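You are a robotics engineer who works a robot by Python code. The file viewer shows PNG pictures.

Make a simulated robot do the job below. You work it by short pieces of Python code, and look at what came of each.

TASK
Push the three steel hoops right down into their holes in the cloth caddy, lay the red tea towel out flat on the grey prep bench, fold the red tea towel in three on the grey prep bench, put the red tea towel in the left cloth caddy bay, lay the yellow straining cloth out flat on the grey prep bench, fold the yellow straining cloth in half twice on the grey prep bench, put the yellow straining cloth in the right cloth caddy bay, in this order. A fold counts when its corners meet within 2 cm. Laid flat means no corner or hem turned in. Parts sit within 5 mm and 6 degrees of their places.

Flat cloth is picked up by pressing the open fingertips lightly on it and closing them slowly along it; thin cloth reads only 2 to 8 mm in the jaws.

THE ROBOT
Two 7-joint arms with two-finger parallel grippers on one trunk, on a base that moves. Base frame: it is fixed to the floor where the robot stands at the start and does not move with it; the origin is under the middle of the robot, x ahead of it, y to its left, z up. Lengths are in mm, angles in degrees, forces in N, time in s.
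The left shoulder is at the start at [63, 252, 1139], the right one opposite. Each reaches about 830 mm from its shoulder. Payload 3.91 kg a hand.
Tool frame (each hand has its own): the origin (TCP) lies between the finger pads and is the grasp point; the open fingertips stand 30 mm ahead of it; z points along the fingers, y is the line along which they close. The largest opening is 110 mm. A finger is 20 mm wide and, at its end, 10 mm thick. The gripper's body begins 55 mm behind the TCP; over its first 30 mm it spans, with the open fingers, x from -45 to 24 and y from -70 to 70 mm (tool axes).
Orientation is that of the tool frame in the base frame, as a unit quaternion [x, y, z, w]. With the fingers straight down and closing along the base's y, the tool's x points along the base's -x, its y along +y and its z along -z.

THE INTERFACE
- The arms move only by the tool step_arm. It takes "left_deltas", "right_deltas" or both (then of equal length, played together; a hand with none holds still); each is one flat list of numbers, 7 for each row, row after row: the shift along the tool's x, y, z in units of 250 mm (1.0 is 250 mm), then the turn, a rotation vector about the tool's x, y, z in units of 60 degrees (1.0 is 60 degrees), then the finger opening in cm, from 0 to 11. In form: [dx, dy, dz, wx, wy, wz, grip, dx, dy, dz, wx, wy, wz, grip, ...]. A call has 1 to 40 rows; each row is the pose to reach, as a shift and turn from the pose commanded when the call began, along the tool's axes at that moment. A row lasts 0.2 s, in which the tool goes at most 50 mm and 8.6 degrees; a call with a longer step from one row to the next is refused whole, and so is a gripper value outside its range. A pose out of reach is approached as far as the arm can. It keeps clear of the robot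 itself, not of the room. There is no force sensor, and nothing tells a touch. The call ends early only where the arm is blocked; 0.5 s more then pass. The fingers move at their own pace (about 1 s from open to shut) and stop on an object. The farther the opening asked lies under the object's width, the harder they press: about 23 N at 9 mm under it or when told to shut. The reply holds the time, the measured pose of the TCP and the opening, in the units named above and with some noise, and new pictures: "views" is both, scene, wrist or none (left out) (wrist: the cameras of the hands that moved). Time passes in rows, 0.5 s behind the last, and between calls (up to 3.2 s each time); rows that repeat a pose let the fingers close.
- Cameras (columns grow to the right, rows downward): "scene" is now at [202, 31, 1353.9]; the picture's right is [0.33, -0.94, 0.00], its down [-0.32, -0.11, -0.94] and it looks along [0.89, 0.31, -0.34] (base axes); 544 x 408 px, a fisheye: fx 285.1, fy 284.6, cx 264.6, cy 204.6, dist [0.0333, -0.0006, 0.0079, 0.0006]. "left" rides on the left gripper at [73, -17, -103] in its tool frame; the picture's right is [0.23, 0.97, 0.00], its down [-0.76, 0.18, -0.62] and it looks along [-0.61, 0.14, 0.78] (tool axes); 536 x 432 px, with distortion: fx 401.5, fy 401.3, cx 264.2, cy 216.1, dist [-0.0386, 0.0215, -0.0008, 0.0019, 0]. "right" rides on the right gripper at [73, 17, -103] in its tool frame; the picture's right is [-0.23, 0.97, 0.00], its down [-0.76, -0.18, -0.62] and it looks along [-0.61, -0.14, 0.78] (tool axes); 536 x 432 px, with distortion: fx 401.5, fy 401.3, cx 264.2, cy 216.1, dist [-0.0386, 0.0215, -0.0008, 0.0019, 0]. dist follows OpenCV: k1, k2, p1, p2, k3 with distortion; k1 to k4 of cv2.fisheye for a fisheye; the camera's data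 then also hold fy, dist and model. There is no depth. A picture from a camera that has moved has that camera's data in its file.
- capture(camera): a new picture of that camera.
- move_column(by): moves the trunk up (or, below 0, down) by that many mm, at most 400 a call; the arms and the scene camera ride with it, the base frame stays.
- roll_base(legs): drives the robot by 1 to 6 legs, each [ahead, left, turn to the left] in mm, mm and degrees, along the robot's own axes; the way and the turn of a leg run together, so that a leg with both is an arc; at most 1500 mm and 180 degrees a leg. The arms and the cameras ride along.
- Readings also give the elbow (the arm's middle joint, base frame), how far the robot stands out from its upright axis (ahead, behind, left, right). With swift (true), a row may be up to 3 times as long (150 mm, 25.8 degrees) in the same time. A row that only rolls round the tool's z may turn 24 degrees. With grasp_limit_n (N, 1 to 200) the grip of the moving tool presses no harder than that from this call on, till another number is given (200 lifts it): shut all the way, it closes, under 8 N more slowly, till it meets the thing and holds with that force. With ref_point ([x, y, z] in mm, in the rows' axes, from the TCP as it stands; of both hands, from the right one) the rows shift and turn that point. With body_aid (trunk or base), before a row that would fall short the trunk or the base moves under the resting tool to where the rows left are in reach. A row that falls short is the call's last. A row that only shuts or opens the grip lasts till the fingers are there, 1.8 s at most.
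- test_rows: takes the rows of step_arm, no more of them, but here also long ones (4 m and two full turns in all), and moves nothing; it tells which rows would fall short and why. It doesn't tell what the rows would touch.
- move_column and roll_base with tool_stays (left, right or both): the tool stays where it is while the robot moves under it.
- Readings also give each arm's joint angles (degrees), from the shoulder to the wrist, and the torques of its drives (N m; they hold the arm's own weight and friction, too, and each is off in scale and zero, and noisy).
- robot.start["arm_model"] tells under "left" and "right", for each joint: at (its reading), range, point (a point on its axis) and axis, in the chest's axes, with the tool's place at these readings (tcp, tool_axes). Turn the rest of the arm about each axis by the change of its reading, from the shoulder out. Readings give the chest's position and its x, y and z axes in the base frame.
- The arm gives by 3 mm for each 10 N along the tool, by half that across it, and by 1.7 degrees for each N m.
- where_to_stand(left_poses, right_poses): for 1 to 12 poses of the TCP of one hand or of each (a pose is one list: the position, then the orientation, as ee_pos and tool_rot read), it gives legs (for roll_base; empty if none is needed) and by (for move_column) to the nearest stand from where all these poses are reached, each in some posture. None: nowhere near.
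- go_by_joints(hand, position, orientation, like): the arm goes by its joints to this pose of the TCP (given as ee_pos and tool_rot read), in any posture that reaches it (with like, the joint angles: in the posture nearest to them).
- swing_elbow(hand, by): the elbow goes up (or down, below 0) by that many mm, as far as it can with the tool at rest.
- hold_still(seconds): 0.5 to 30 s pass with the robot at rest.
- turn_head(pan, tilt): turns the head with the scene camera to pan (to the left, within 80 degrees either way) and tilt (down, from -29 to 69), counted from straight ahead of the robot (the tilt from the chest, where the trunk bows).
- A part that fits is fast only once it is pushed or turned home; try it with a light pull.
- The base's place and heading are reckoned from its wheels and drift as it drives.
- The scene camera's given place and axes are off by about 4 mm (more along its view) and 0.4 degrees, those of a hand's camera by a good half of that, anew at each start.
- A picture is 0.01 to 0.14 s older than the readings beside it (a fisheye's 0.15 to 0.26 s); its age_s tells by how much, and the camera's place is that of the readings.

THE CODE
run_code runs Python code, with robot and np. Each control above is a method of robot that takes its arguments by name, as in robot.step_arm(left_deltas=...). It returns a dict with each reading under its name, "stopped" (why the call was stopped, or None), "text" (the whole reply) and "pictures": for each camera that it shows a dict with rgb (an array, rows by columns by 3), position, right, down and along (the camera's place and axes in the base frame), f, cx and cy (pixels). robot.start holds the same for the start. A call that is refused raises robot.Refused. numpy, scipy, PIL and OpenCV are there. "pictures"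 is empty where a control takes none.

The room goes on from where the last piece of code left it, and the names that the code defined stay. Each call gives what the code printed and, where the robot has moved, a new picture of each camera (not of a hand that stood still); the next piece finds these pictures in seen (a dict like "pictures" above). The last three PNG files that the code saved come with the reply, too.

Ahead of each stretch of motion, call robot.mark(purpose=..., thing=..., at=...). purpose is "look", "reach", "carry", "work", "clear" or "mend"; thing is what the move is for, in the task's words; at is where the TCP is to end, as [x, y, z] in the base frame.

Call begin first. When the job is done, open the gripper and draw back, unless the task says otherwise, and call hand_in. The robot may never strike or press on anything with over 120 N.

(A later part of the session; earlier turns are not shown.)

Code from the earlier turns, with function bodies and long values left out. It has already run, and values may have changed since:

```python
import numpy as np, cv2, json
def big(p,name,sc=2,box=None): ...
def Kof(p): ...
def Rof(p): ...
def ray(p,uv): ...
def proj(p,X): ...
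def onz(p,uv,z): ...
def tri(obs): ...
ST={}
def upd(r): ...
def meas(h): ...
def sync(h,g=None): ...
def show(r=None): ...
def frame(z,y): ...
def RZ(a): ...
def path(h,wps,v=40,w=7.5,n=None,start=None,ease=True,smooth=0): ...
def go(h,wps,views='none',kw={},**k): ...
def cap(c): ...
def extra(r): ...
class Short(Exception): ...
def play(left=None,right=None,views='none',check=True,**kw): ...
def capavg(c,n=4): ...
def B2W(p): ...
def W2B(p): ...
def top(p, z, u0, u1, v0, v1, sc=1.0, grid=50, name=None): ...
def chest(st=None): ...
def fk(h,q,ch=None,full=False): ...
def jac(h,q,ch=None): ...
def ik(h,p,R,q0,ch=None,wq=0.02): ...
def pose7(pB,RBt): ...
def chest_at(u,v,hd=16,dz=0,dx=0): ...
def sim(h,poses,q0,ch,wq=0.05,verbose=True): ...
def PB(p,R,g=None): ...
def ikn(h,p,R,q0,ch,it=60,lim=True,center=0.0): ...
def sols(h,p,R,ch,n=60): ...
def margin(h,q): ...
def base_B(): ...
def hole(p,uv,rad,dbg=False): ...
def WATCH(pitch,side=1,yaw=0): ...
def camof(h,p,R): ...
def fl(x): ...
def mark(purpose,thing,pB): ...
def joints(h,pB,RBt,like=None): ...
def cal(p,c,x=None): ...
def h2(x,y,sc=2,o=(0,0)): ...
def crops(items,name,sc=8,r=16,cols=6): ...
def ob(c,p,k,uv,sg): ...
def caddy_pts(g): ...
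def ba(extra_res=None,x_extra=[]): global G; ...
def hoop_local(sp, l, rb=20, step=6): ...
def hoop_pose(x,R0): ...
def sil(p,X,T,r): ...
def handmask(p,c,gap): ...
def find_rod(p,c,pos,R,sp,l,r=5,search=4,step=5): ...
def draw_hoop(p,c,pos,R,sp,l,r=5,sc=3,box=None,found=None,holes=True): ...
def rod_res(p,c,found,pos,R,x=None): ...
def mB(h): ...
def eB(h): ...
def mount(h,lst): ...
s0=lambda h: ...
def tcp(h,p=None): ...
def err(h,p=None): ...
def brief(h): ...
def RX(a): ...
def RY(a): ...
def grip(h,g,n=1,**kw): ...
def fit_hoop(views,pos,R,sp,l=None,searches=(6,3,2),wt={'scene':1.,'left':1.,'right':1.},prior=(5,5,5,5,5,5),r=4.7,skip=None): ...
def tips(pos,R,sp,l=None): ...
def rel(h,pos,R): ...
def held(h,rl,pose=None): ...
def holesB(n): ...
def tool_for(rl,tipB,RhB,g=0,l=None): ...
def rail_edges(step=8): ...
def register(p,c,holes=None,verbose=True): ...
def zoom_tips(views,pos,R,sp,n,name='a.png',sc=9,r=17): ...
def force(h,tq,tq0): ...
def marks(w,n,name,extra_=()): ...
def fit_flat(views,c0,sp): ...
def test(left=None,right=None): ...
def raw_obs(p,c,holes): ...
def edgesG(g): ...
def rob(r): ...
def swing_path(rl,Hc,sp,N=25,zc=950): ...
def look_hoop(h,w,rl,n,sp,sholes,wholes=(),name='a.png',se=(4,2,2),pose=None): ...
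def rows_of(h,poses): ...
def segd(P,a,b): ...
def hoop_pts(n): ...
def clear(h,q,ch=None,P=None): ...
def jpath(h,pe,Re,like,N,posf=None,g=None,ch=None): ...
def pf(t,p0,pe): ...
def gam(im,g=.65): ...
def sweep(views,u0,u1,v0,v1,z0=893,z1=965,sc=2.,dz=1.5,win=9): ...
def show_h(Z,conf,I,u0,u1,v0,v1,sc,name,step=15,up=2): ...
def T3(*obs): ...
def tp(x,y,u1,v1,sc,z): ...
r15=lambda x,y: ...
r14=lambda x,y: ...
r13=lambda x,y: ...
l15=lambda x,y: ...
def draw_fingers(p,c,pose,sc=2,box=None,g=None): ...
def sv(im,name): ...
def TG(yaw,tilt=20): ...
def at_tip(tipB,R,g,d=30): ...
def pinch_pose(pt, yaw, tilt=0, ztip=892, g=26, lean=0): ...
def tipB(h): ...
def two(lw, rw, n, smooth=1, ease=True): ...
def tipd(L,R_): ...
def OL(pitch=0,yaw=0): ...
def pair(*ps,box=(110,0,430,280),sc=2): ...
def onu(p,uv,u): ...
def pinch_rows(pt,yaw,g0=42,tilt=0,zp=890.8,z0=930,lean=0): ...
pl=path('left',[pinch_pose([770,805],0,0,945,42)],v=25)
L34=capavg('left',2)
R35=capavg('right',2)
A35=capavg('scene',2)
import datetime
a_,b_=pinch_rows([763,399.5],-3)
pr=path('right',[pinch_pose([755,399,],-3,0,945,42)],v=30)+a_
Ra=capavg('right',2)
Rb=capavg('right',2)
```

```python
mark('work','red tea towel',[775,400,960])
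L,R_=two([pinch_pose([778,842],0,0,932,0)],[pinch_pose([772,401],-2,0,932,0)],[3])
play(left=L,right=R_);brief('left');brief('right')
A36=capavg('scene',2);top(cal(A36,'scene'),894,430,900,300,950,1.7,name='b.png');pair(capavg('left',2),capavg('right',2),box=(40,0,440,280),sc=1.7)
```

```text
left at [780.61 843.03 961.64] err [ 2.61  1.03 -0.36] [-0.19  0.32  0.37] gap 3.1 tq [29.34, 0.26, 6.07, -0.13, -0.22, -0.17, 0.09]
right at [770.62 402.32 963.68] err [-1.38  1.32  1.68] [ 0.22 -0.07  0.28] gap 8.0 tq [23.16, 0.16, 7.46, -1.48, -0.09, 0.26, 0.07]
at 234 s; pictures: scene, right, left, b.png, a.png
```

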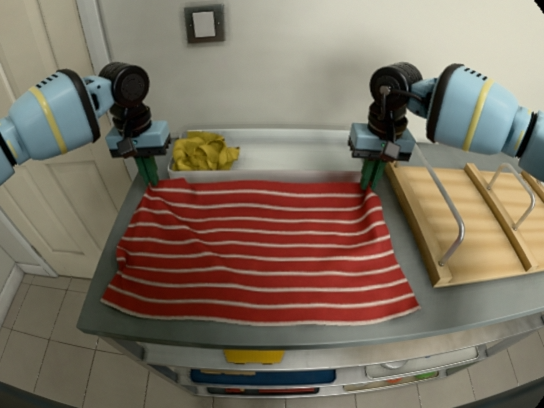

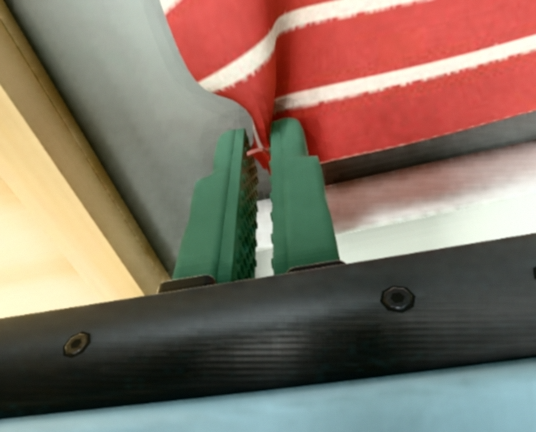

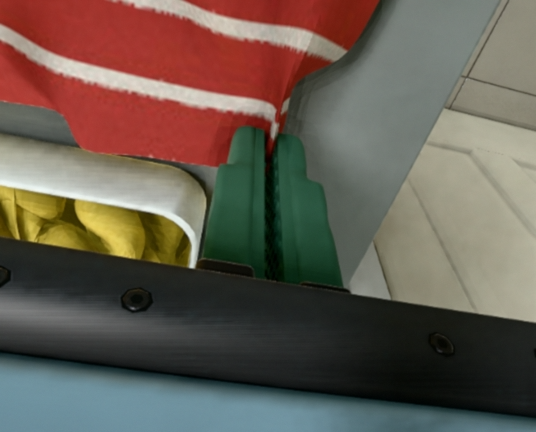

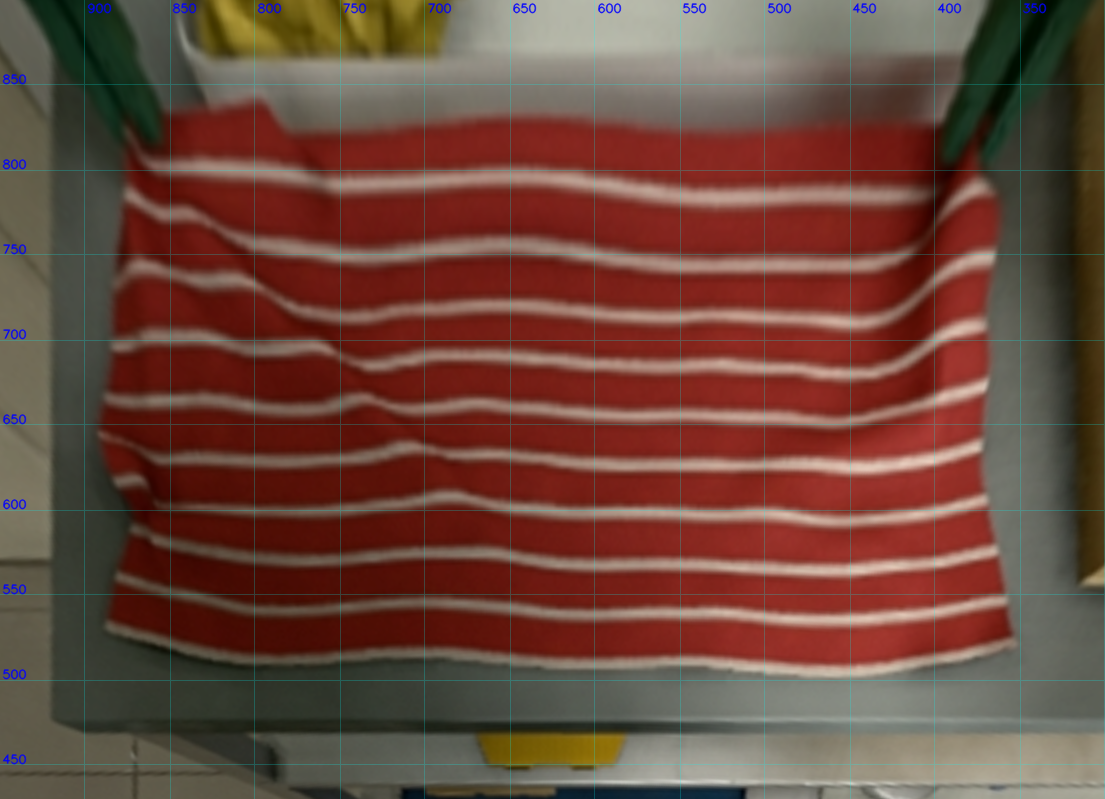

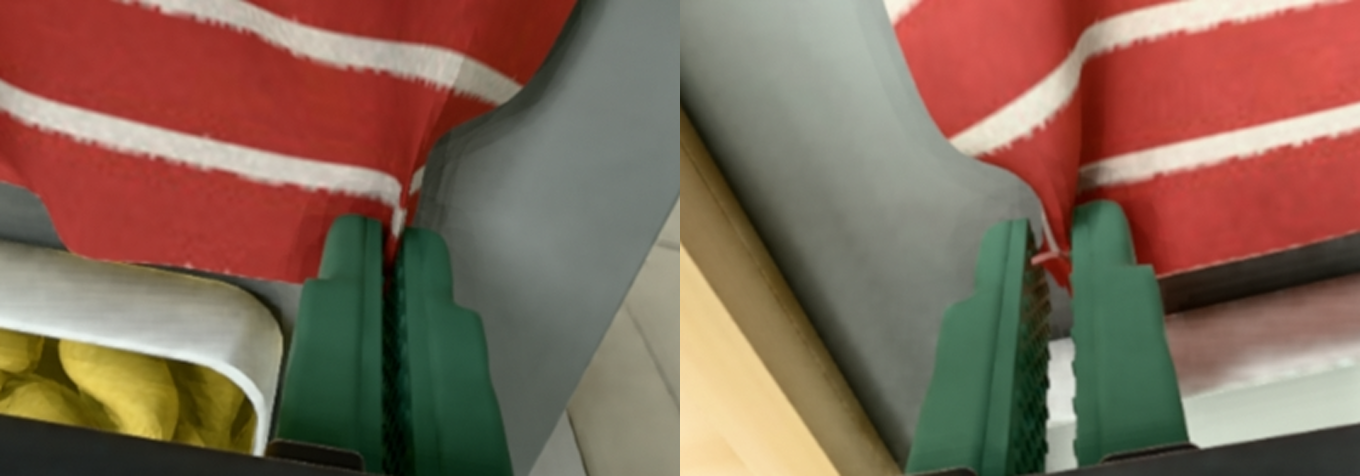

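```python
tl,tr=ST['left_joint torques'],ST['right_joint torques'];ims=[]
for k in(3,6):
    play(left=[pinch_pose([780,842+k],0,0,932,0)],right=[pinch_pose([776,401-k],-2,0,932,0)]);brief('left');brief('right')
    print(force('left',ST['left_joint torques'],tl)[0],force('right',ST['right_joint torques'],tr)[0])
    ims.append(capavg('left',1))
    if abs(force('left',ST['left_joint torques'],tl)[0][1])>8: break
pair(*ims,box=(0,0,330,260),sc=2)
```

```text
left at [782.68 844.4  962.16] err [ 2.68 -0.6   0.16] [-0.31  0.27  0.25] gap 3.1 tq [29.03, 0.64, 5.85, -0.83, -0.55, -0.37, 0.04]
right at [776.5  401.23 963.91] err [0.5  3.23 1.91] [0.3  0.04 0.29] gap 8.2 tq [22.98, 1.58, 6.8, -1.83, -0.5, 0.35, 0.01]
[ 3.54  0.71 -0.43] [-1.62 -2.93 -0.77]
left at [782.22 846.07 961.54] err [ 2.22 -1.93 -0.46] [-0.39  0.27  0.18] gap 3.1 tq [29.22, 2.7, 5.61, -1.03, -0.91, -0.6, -0.07]
right at [776.73 397.61 964.23] err [0.73 2.61 2.23] [ 0.5  -0.03  0.52] gap 8.4 tq [22.41, 2.59, 6.59, -1.94, -0.66, 0.51, 0.03]
[-0.98  4.72 -0.2 ] [-3.43 -4.88 -1.6 ]
at 235 s; pictures: scene, right, left, a.png
```

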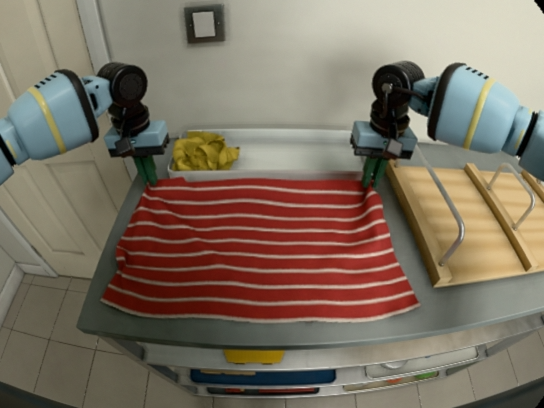

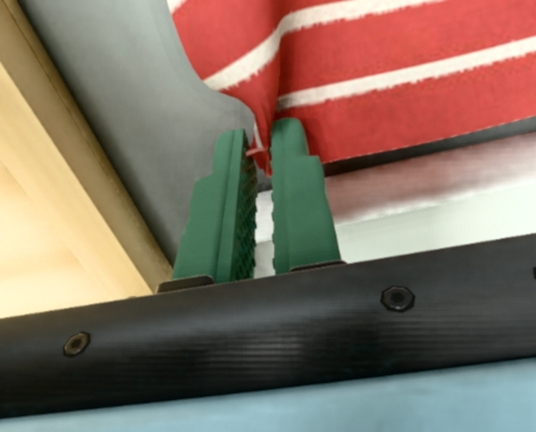

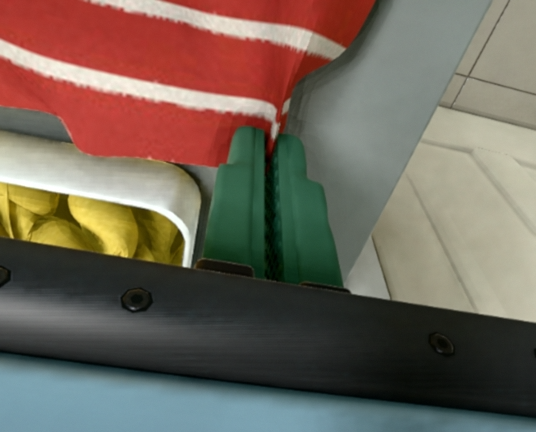

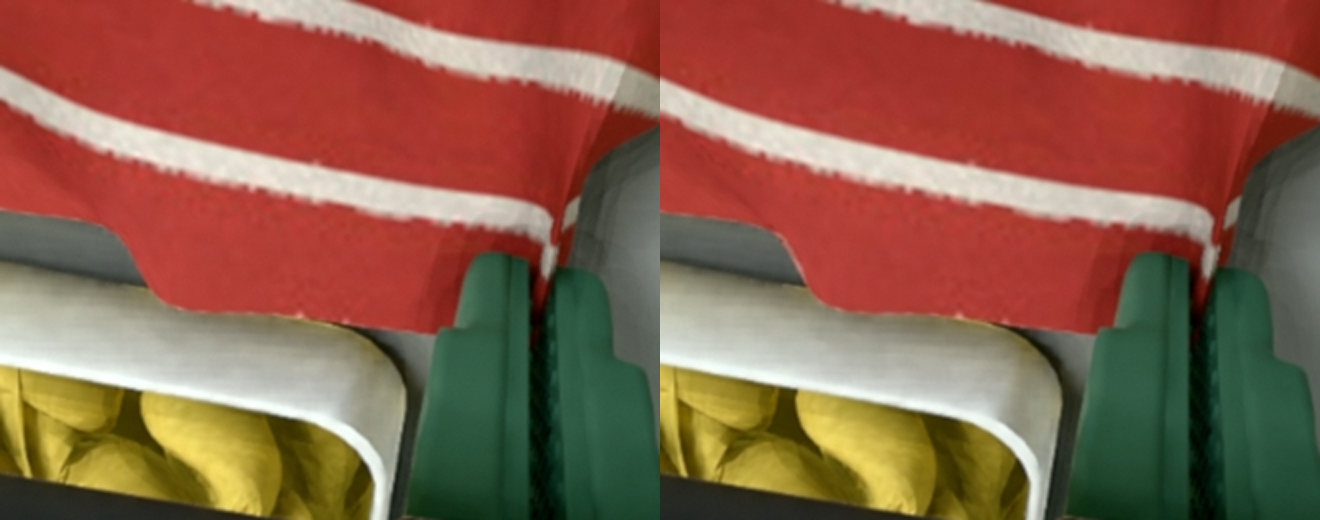

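```python
ims=[]
for k in(9,12):
    play(left=[pinch_pose([780,842+k],0,0,932,0)],right=[pinch_pose([776,401-k],-2,0,932,0)]);brief('left');brief('right')
    print(force('left',ST['left_joint torques'],tl)[0],force('right',ST['right_joint torques'],tr)[0])
    ims.append(capavg('left',1))
    if abs(force('left',ST['left_joint torques'],tl)[0][1])>11 or ST['right_finger_gap']<1: break
pair(*ims,box=(0,0,330,260),sc=2)
```

```text
left at [780.18 847.74 962.23] err [ 0.18 -3.26  0.23] [-0.45  0.27 -0.04] gap 3.3 tq [28.74, 3.9, 5.86, -1.02, -1.53, -1.13, -0.01]
right at [776.82 396.38 964.32] err [0.82 4.38 2.32] [ 0.79 -0.01  0.63] gap 8.5 tq [22.29, 4.22, 5.88, -2.61, -1.16, 0.83, 0.09]
[-4.68  6.85 -0.43] [-4.12 -7.9  -1.97]
left at [780.21 849.54 962.59] err [ 0.21 -4.46  0.59] [-0.67  0.25 -0.05] gap 3.4 tq [28.73, 6.25, 5.19, -1.83, -2.23, -1.59, 0.0]
right at [774.35 392.88 963.2 ] err [-1.65  3.88  1.2 ] [0.73 0.02 0.46] gap 9.3 tq [22.8, 4.24, 4.49, -3.14, -1.67, 1.26, 0.15]
[-6.6  11.11 -0.53] [-1.79 -7.94 -1.61]
at 237 s; pictures: scene, right, left, a.png
```

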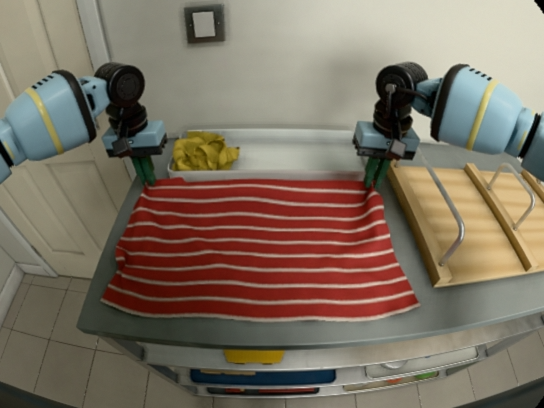

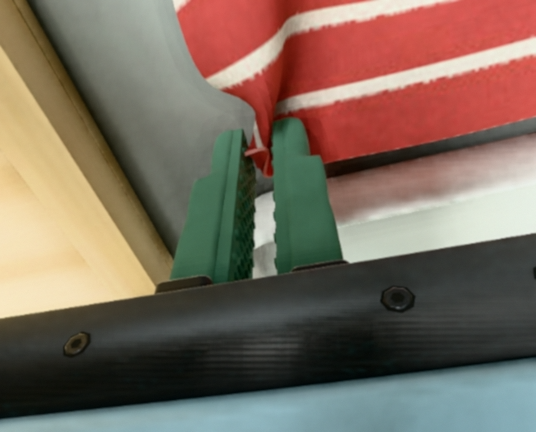

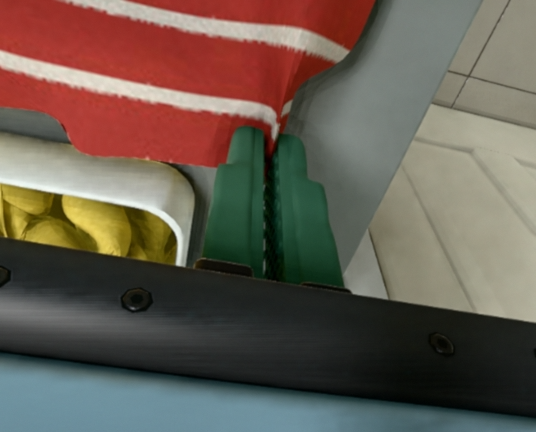

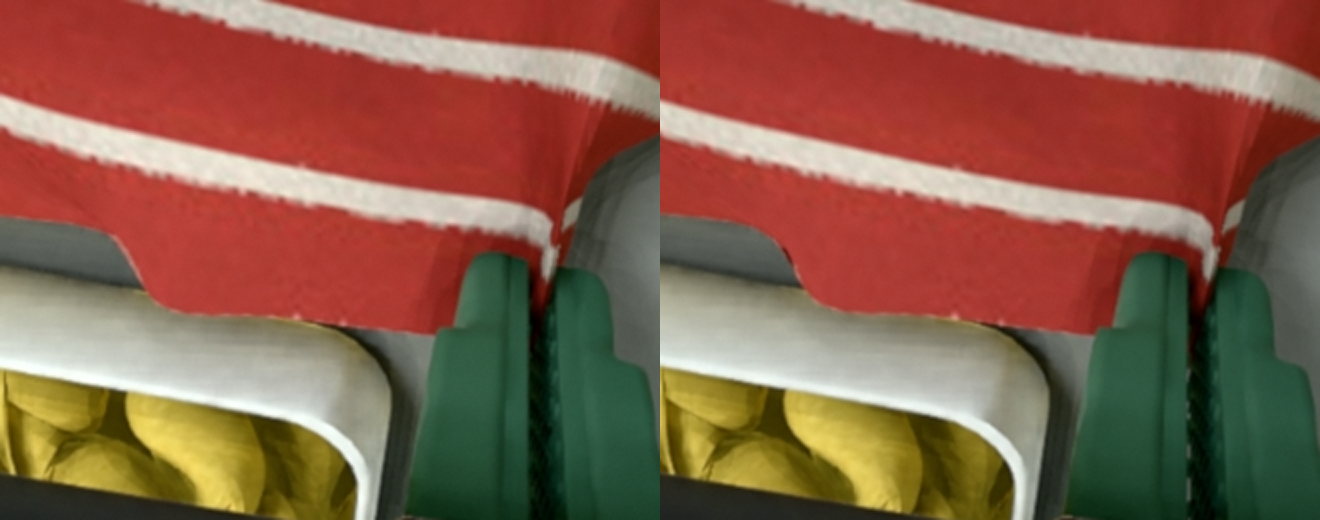

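```python
mark('work','red tea towel',[790,846,925])
L=[pinch_pose([u,v],0,0,z,g) for u,v,z,g in((782,848,928,0),(786,845,916,0),(790,845,904,0),(791,845,897,0),(791,848,895,10),(791,854,894,22),(791,860,894,34),(791,866,895,46),(789,869,906,48),(782,868,930,48))]
R_=[pinch_pose([u,v],-1,0,z,g) for u,v,z,g in((778,396,928,0),(782,399,916,0),(786,399,904,0),(788,399,897,0),(788,397,895,14),(788,391,894,24),(788,386,894,34),(788,381,895,44),(786,380,906,46),(780,384,930,46))]
play(left=L,right=R_)
mark('clear','red tea towel',[700,830,1000])
L,R_=two([pinch_pose([700,815],0,0,985,100)],[pinch_pose([690,420],0,0,1000,100)],[4])
play(left=L,right=R_)
A37=capavg('scene',4);top(cal(A37,'scene'),894,430,900,300,950,1.7,name='a.png')
L37=capavg('left',3);R37=capavg('right',3);big(L37,'b.png',2.4,(0,0,536,300))
top(cal(L37,'left'),894,690,830,700,910,5,grid=20,name='c.png');
```

```text
at 242 s; pictures: scene, right, left, a.png, b.png, c.png
```

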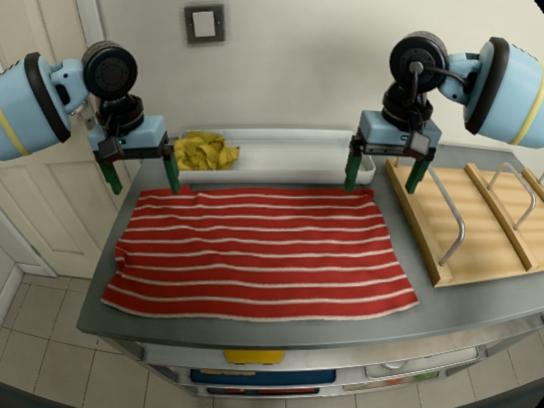

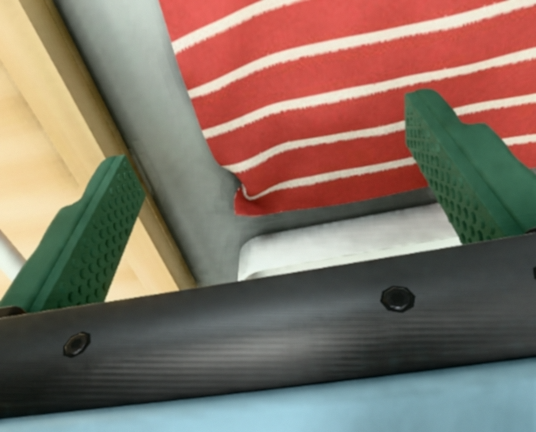

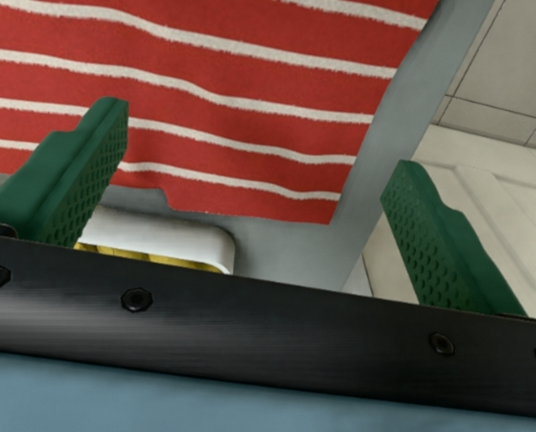

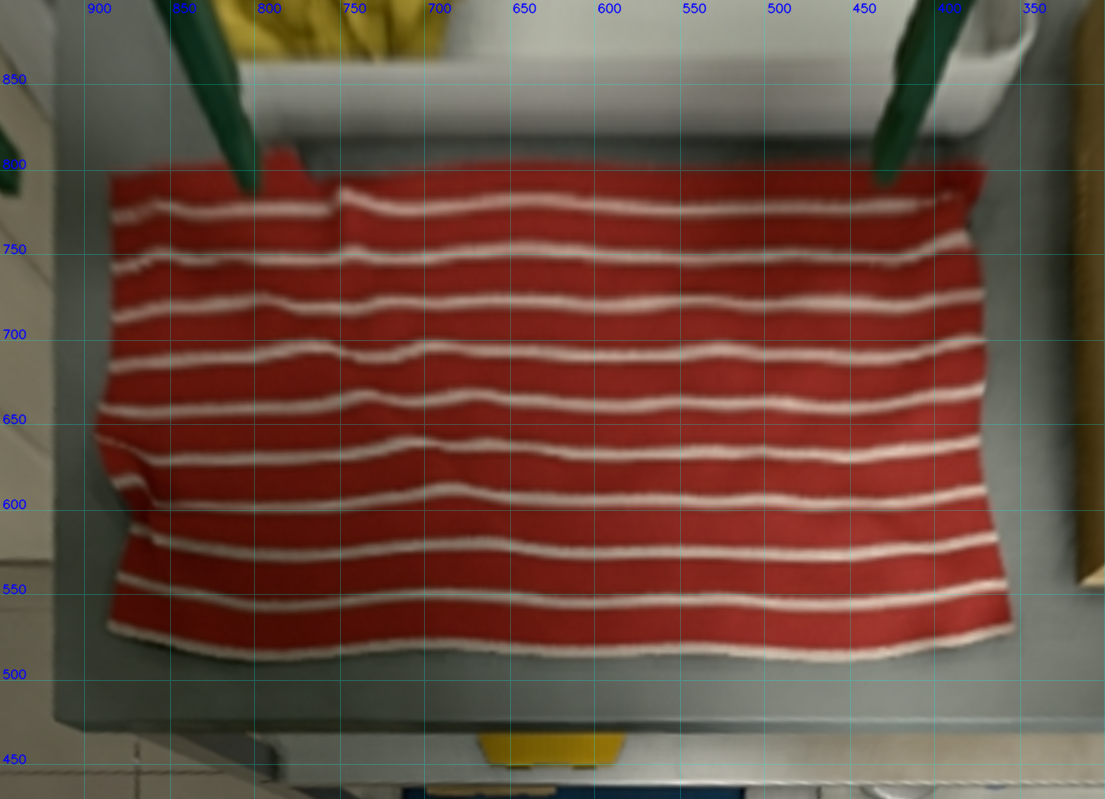

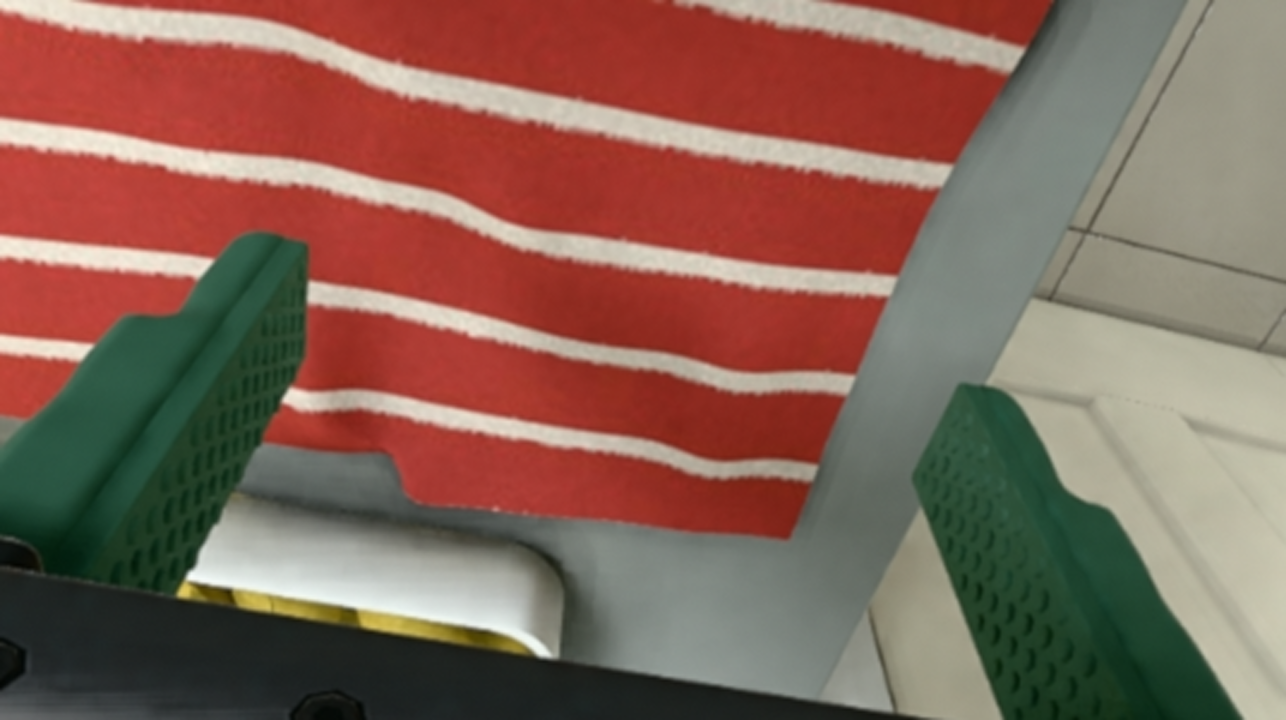

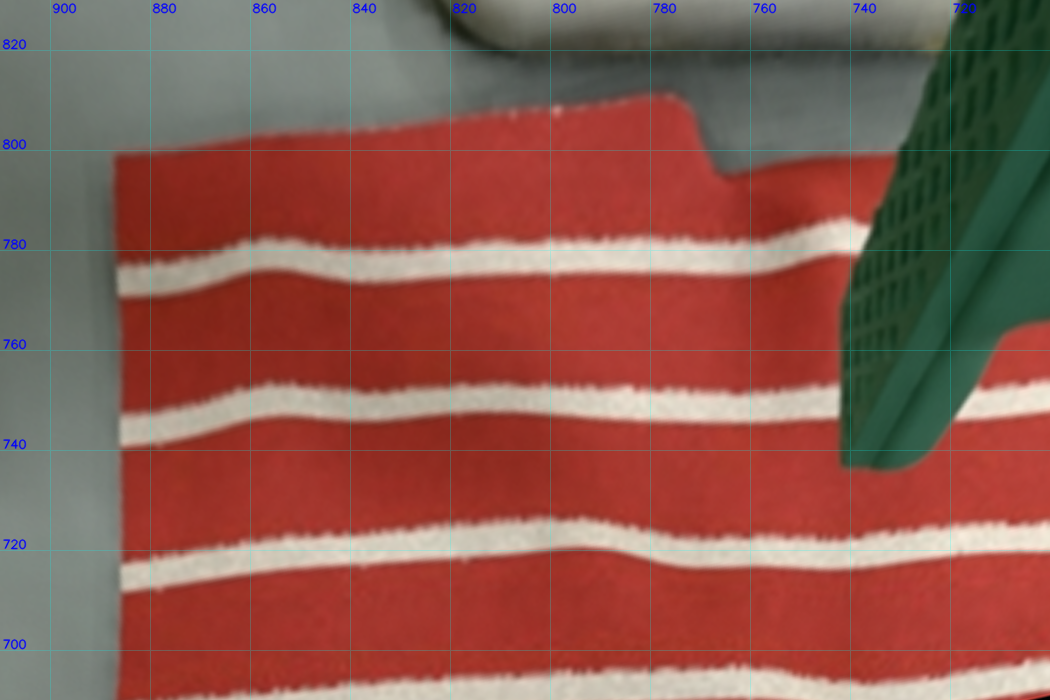

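```python
import inspect
A=capavg('scene',3)
top(cal(A,'scene'),894,430,1030,300,950,1.5,name='a.png')
big(A,'b.png',2)
show()
```

```text
left [ 448.4  977.1 1015.6] z [0.002, 0.002, -1.0] y [-0.277, 0.961, 0.002] gap 99.9 err [0.16 0.73 0.6 ] rerr 0.2
   q [124.9, 39.2, -91.0, 93.2, 96.7, -93.9, 54.3] tq [25.43, -1.58, 6.94, -0.38, 0.07, 0.09, -0.01] elb [190.6, 1141.0, 1180.7]
right [ 546.   594.7 1030.8] z [0.002, 0.002, -1.0] y [-0.273, 0.962, 0.002] gap 100.3 err [-1.5   0.78  0.8 ] rerr 0.2
   q [132.1, 37.1, -98.2, 95.1, -77.5, 90.3, -122.6] tq [19.2, -0.56, 7.99, -1.84, 0.12, -0.01, -0.01] elb [428.7, 308.3, 1211.8]
t 241.7 stopped None base [-14.5, 627.6, 16.1] chest [30.3, 640.8, 1149.9] trunk [-405.0, 109.0] out [592.0, 289.0, 507.0, 500.0]
at 242 s; pictures: a.png, b.png
```

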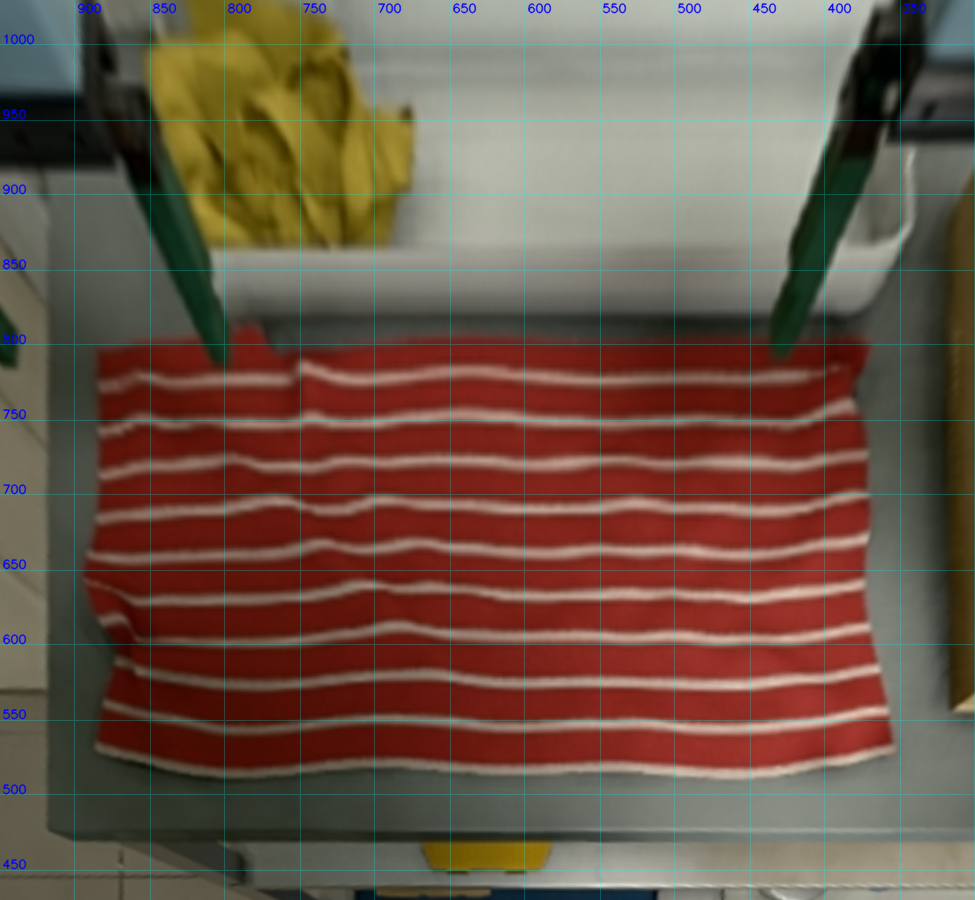

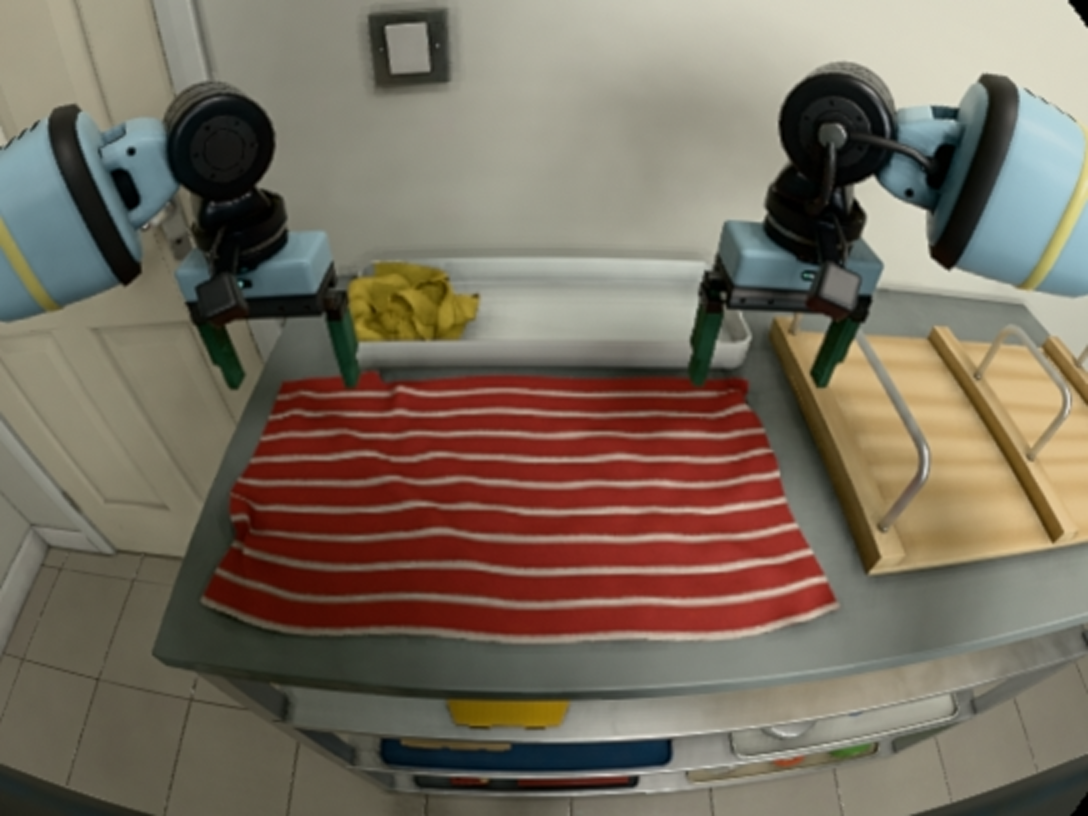

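```python
Lp=capavg('left',4);Rp=capavg('right',4)
big(gam(Lp['rgb']) if False else Lp,'a.png',2);big(Rp,'b.png',2)
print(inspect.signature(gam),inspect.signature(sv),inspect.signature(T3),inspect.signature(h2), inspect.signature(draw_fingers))
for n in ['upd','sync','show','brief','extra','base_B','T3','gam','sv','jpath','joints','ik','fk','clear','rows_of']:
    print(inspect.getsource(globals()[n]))
```

```text
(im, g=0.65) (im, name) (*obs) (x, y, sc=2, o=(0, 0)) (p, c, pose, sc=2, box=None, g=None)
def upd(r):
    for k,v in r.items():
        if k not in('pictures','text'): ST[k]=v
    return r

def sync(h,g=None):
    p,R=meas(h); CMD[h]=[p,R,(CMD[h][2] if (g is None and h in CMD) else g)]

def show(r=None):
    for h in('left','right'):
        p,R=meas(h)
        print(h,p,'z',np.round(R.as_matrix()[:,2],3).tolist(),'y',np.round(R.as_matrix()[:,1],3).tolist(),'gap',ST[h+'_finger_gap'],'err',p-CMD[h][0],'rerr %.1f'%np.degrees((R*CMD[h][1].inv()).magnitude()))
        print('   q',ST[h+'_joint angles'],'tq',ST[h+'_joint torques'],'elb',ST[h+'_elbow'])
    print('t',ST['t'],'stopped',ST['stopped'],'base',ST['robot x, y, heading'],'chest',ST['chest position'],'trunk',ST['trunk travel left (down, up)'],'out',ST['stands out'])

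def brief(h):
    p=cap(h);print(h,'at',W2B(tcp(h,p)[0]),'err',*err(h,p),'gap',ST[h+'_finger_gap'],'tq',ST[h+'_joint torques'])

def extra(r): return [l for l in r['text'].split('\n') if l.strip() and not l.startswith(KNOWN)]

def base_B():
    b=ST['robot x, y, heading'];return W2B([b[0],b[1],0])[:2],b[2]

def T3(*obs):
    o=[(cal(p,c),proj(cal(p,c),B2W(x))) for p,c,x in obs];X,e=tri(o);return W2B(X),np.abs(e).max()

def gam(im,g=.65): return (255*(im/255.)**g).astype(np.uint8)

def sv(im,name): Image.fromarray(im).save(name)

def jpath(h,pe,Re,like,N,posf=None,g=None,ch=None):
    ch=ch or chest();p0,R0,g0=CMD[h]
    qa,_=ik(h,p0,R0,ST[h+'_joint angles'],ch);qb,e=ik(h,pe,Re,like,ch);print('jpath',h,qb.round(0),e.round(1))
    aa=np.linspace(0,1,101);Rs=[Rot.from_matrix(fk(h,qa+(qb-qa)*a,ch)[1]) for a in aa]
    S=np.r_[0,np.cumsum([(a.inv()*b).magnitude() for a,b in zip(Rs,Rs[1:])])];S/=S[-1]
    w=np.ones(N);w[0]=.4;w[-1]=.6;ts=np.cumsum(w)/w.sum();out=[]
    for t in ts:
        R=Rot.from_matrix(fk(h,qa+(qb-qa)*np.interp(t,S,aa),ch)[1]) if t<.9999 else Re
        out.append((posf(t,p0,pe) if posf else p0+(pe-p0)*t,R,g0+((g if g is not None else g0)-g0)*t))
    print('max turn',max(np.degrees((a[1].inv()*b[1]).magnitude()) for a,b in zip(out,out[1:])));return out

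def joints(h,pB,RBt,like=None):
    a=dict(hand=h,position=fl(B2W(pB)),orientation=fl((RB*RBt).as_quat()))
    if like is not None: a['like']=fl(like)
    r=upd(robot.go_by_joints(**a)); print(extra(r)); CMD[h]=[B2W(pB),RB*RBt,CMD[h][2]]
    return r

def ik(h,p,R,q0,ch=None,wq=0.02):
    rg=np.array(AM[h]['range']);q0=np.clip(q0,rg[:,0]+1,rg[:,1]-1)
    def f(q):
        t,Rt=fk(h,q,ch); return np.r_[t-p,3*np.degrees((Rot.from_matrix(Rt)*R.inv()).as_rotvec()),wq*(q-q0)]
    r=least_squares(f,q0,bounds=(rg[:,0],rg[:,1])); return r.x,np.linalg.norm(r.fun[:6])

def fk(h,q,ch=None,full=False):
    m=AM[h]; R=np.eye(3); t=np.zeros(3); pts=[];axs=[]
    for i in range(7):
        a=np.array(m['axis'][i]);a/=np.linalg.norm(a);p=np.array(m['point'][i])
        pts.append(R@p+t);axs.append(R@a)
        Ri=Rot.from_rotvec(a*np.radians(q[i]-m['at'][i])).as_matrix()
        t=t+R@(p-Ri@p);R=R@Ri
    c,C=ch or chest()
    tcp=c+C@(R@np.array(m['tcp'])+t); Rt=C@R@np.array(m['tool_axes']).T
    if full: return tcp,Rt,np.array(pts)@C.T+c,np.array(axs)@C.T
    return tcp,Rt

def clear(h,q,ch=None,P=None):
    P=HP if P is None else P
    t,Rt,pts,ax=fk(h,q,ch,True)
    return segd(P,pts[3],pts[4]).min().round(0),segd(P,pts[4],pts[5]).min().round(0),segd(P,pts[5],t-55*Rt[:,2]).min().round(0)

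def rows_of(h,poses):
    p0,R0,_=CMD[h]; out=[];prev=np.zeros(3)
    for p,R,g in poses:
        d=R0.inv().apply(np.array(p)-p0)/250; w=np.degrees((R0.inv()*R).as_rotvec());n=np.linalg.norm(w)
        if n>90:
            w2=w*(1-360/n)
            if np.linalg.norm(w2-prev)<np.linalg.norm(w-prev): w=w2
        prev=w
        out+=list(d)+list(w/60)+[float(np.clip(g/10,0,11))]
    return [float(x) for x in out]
at 242 s; pictures: a.png, b.png
```

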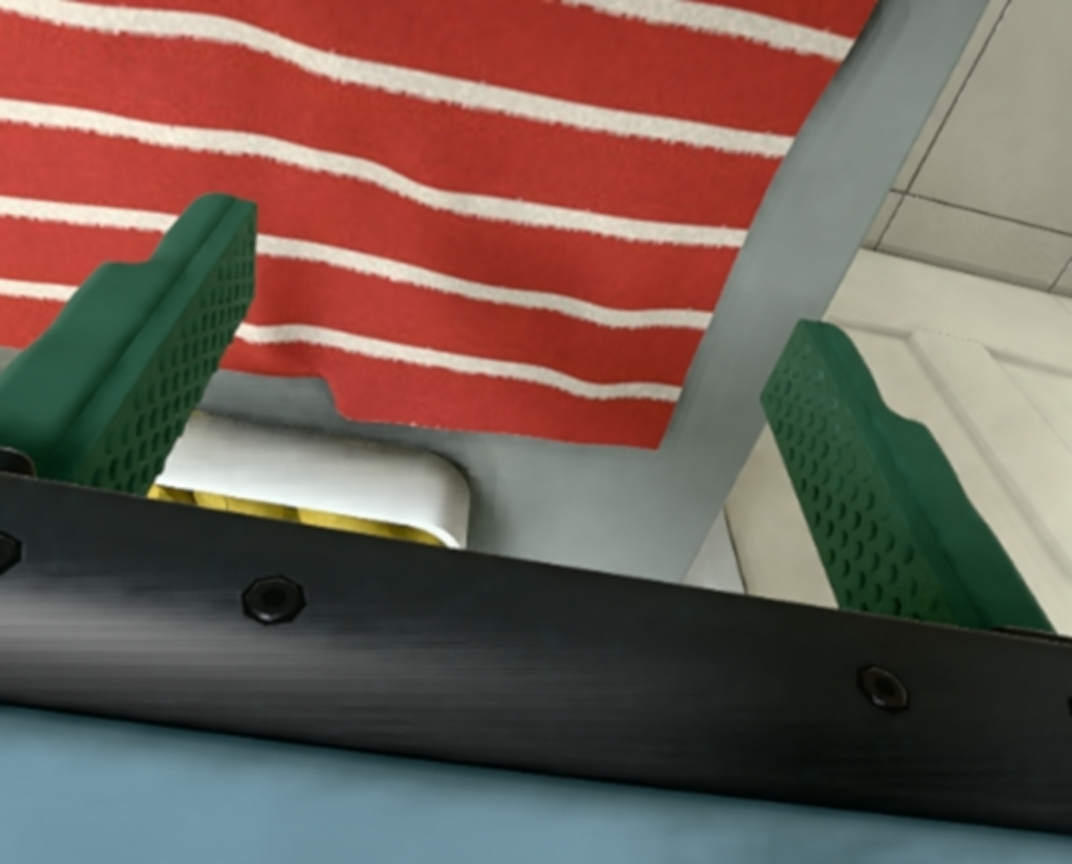

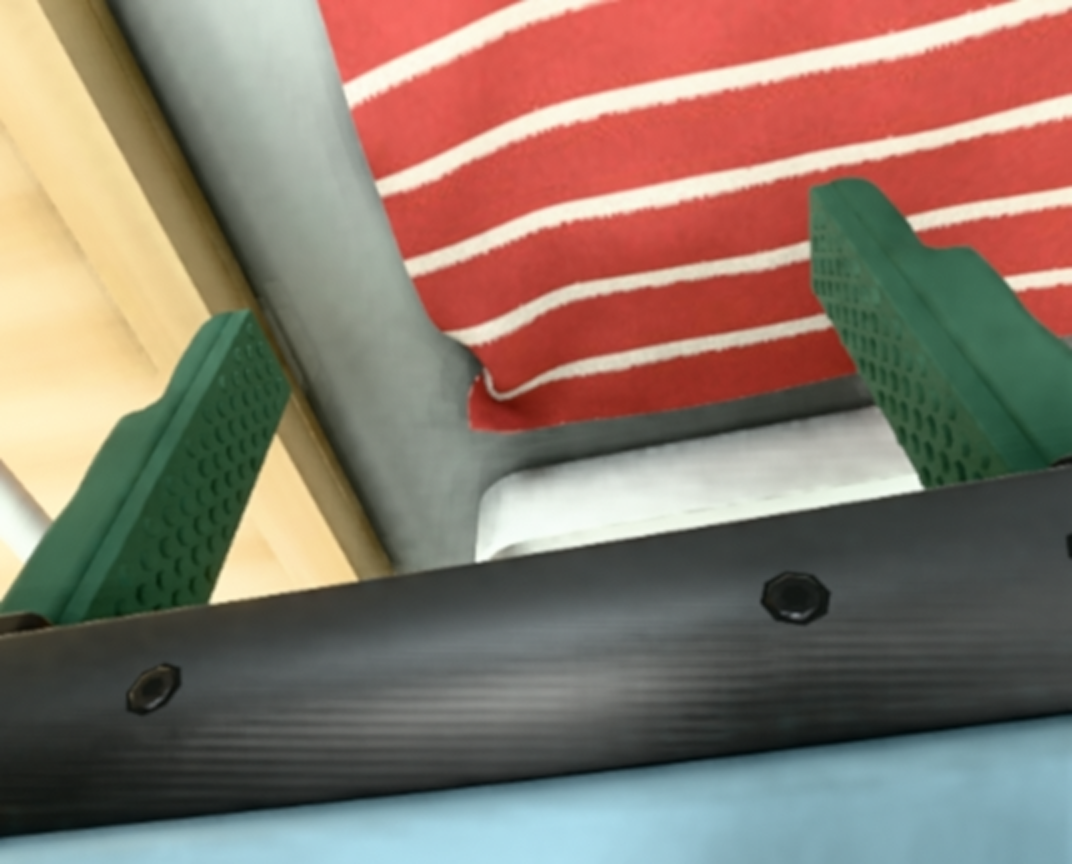

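```python
import re
ks=[k for k in globals() if re.fullmatch(r'[ALR]\d+[a-z]?',k) and isinstance(globals()[k],dict)]
print(ks)
ims=[]
for k in ['A31','A32','A33','A34','A35','A36','A37']:
    if k in globals():
        im=top(cal(globals()[k],'scene'),894,470,900,320,940,0.85,grid=0)
        cv2.putText(im,k,(5,20),0,.7,(255,255,0),2);ims.append(gam(im,.8))
while len(ims)%3: ims.append(np.zeros_like(ims[0]))
sv(np.vstack([np.hstack(ims[i:i+3]) for i in range(0,len(ims),3)]),'a.png')
ims=[]
for k in ['L33','L34','L35','L36','L37','R33','R34','R35','R36','R37']:
    if k in globals():
        im=globals()[k]['rgb'][:320].copy();cv2.putText(im,k,(5,20),0,.7,(255,255,0),2);ims.append(im)
while len(ims)%3: ims.append(np.zeros_like(ims[0]))
sv(np.vstack([np.hstack(ims[i:i+3]) for i in range(0,len(ims),3)]),'b.png')
```

```text
['A1', 'A2', 'A3', 'L3', 'R3', 'A4', 'L4', 'R4', 'L5', 'R5', 'R6', 'L6', 'L7', 'L8', 'R8', 'A8', 'A9', 'R9', 'L9', 'R9r', 'A9r', 'A3r', 'R3r', 'R10', 'L10', 'A10', 'R11', 'L11', 'A11', 'A12', 'L12', 'R12', 'R13', 'R14', 'A14', 'R15', 'L15', 'L16', 'R16', 'A17', 'R17', 'R18', 'A19', 'R19', 'R20', 'A20', 'R21', 'A21', 'A22', 'R23', 'R24', 'A25', 'A26', 'A27', 'A28', 'A29', 'L30', 'R30', 'R31', 'A31', 'R32', 'A32', 'R33', 'A33', 'L34', 'R35', 'A35', 'A36', 'A37', 'L37', 'R37']
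at 242 s; pictures: a.png, b.png
```

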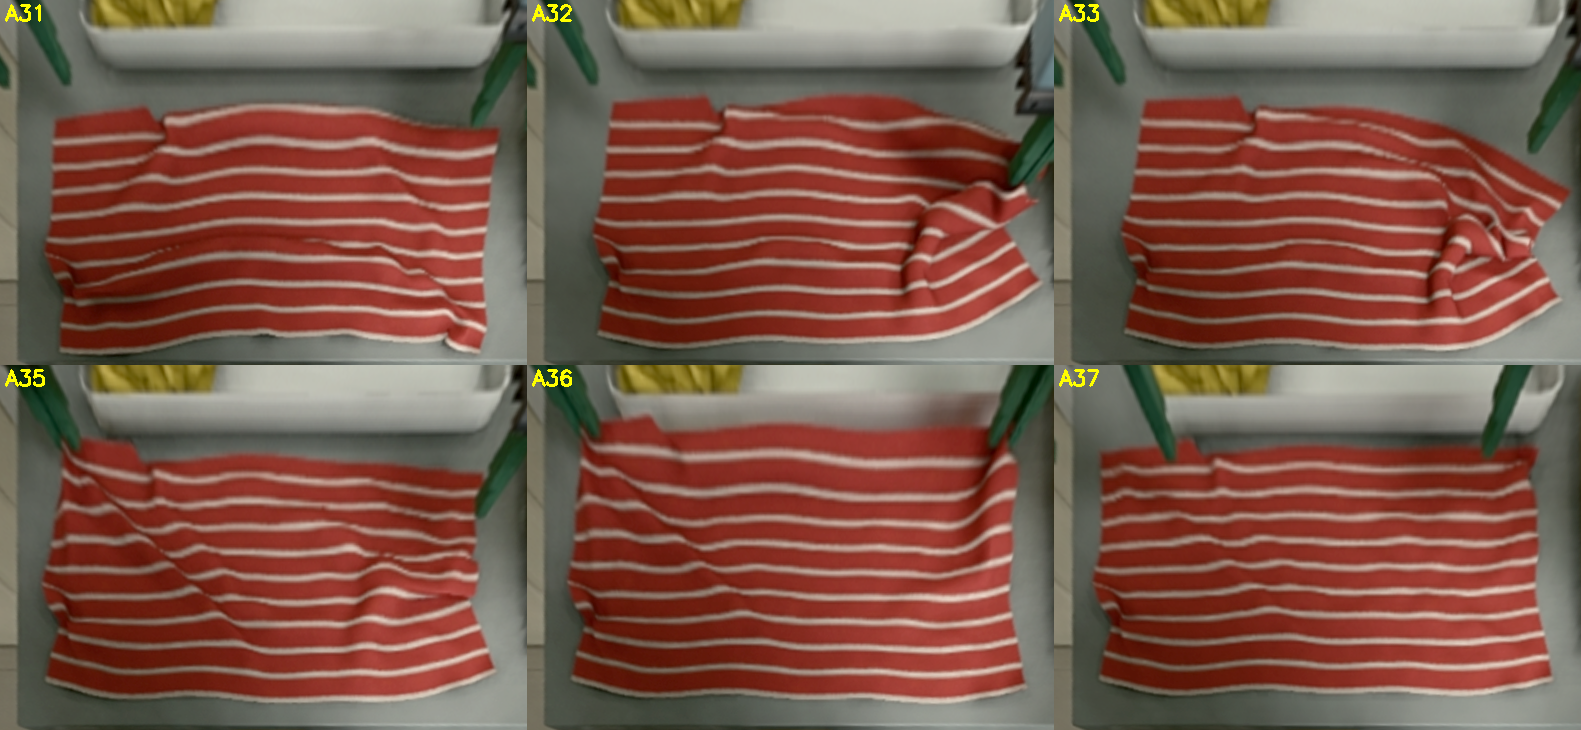

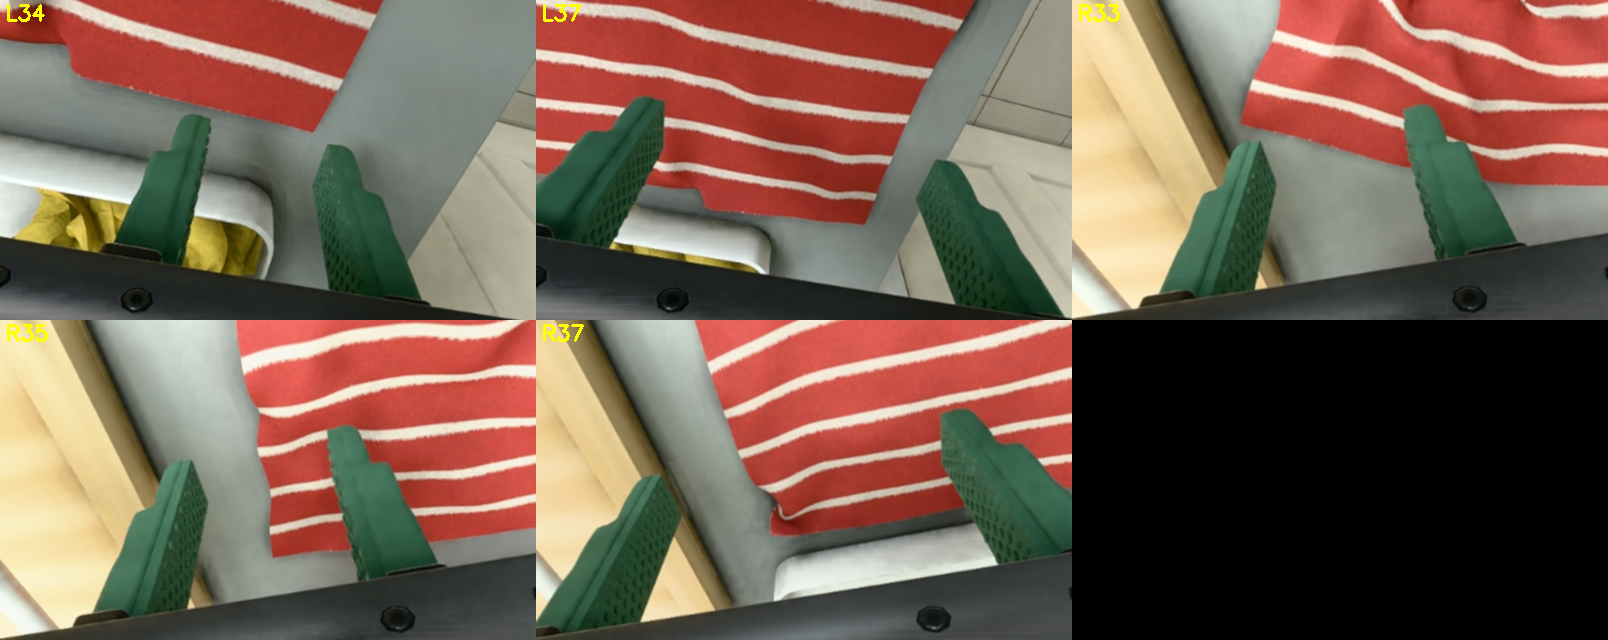

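```python
A=capavg('scene',8)
a=top(cal(A,'scene'),894,720,830,340,450,6,grid=10);b=top(cal(Rp,'right'),894,720,830,340,450,6,grid=10)
sv(np.hstack([gam(a,.7),b]),'a.png')
a=top(cal(A,'scene'),894,720,830,720,830,6,grid=10);b=top(cal(Lp,'left'),894,720,830,720,830,6,grid=10)
sv(np.hstack([gam(a,.7),b]),'b.png')
print(W2B(A['position']),W2B(Rp['position']),W2B(Lp['position']))
big(gam(A['rgb'],.7),'c.png',7,(90,180,210,320))
```

```text
[ 354.83  607.63 1314.3 ] [ 617.98  438.76 1132.7 ] [ 628.03  799.25 1118.1 ]
at 242 s; pictures: a.png, b.png, c.png
```

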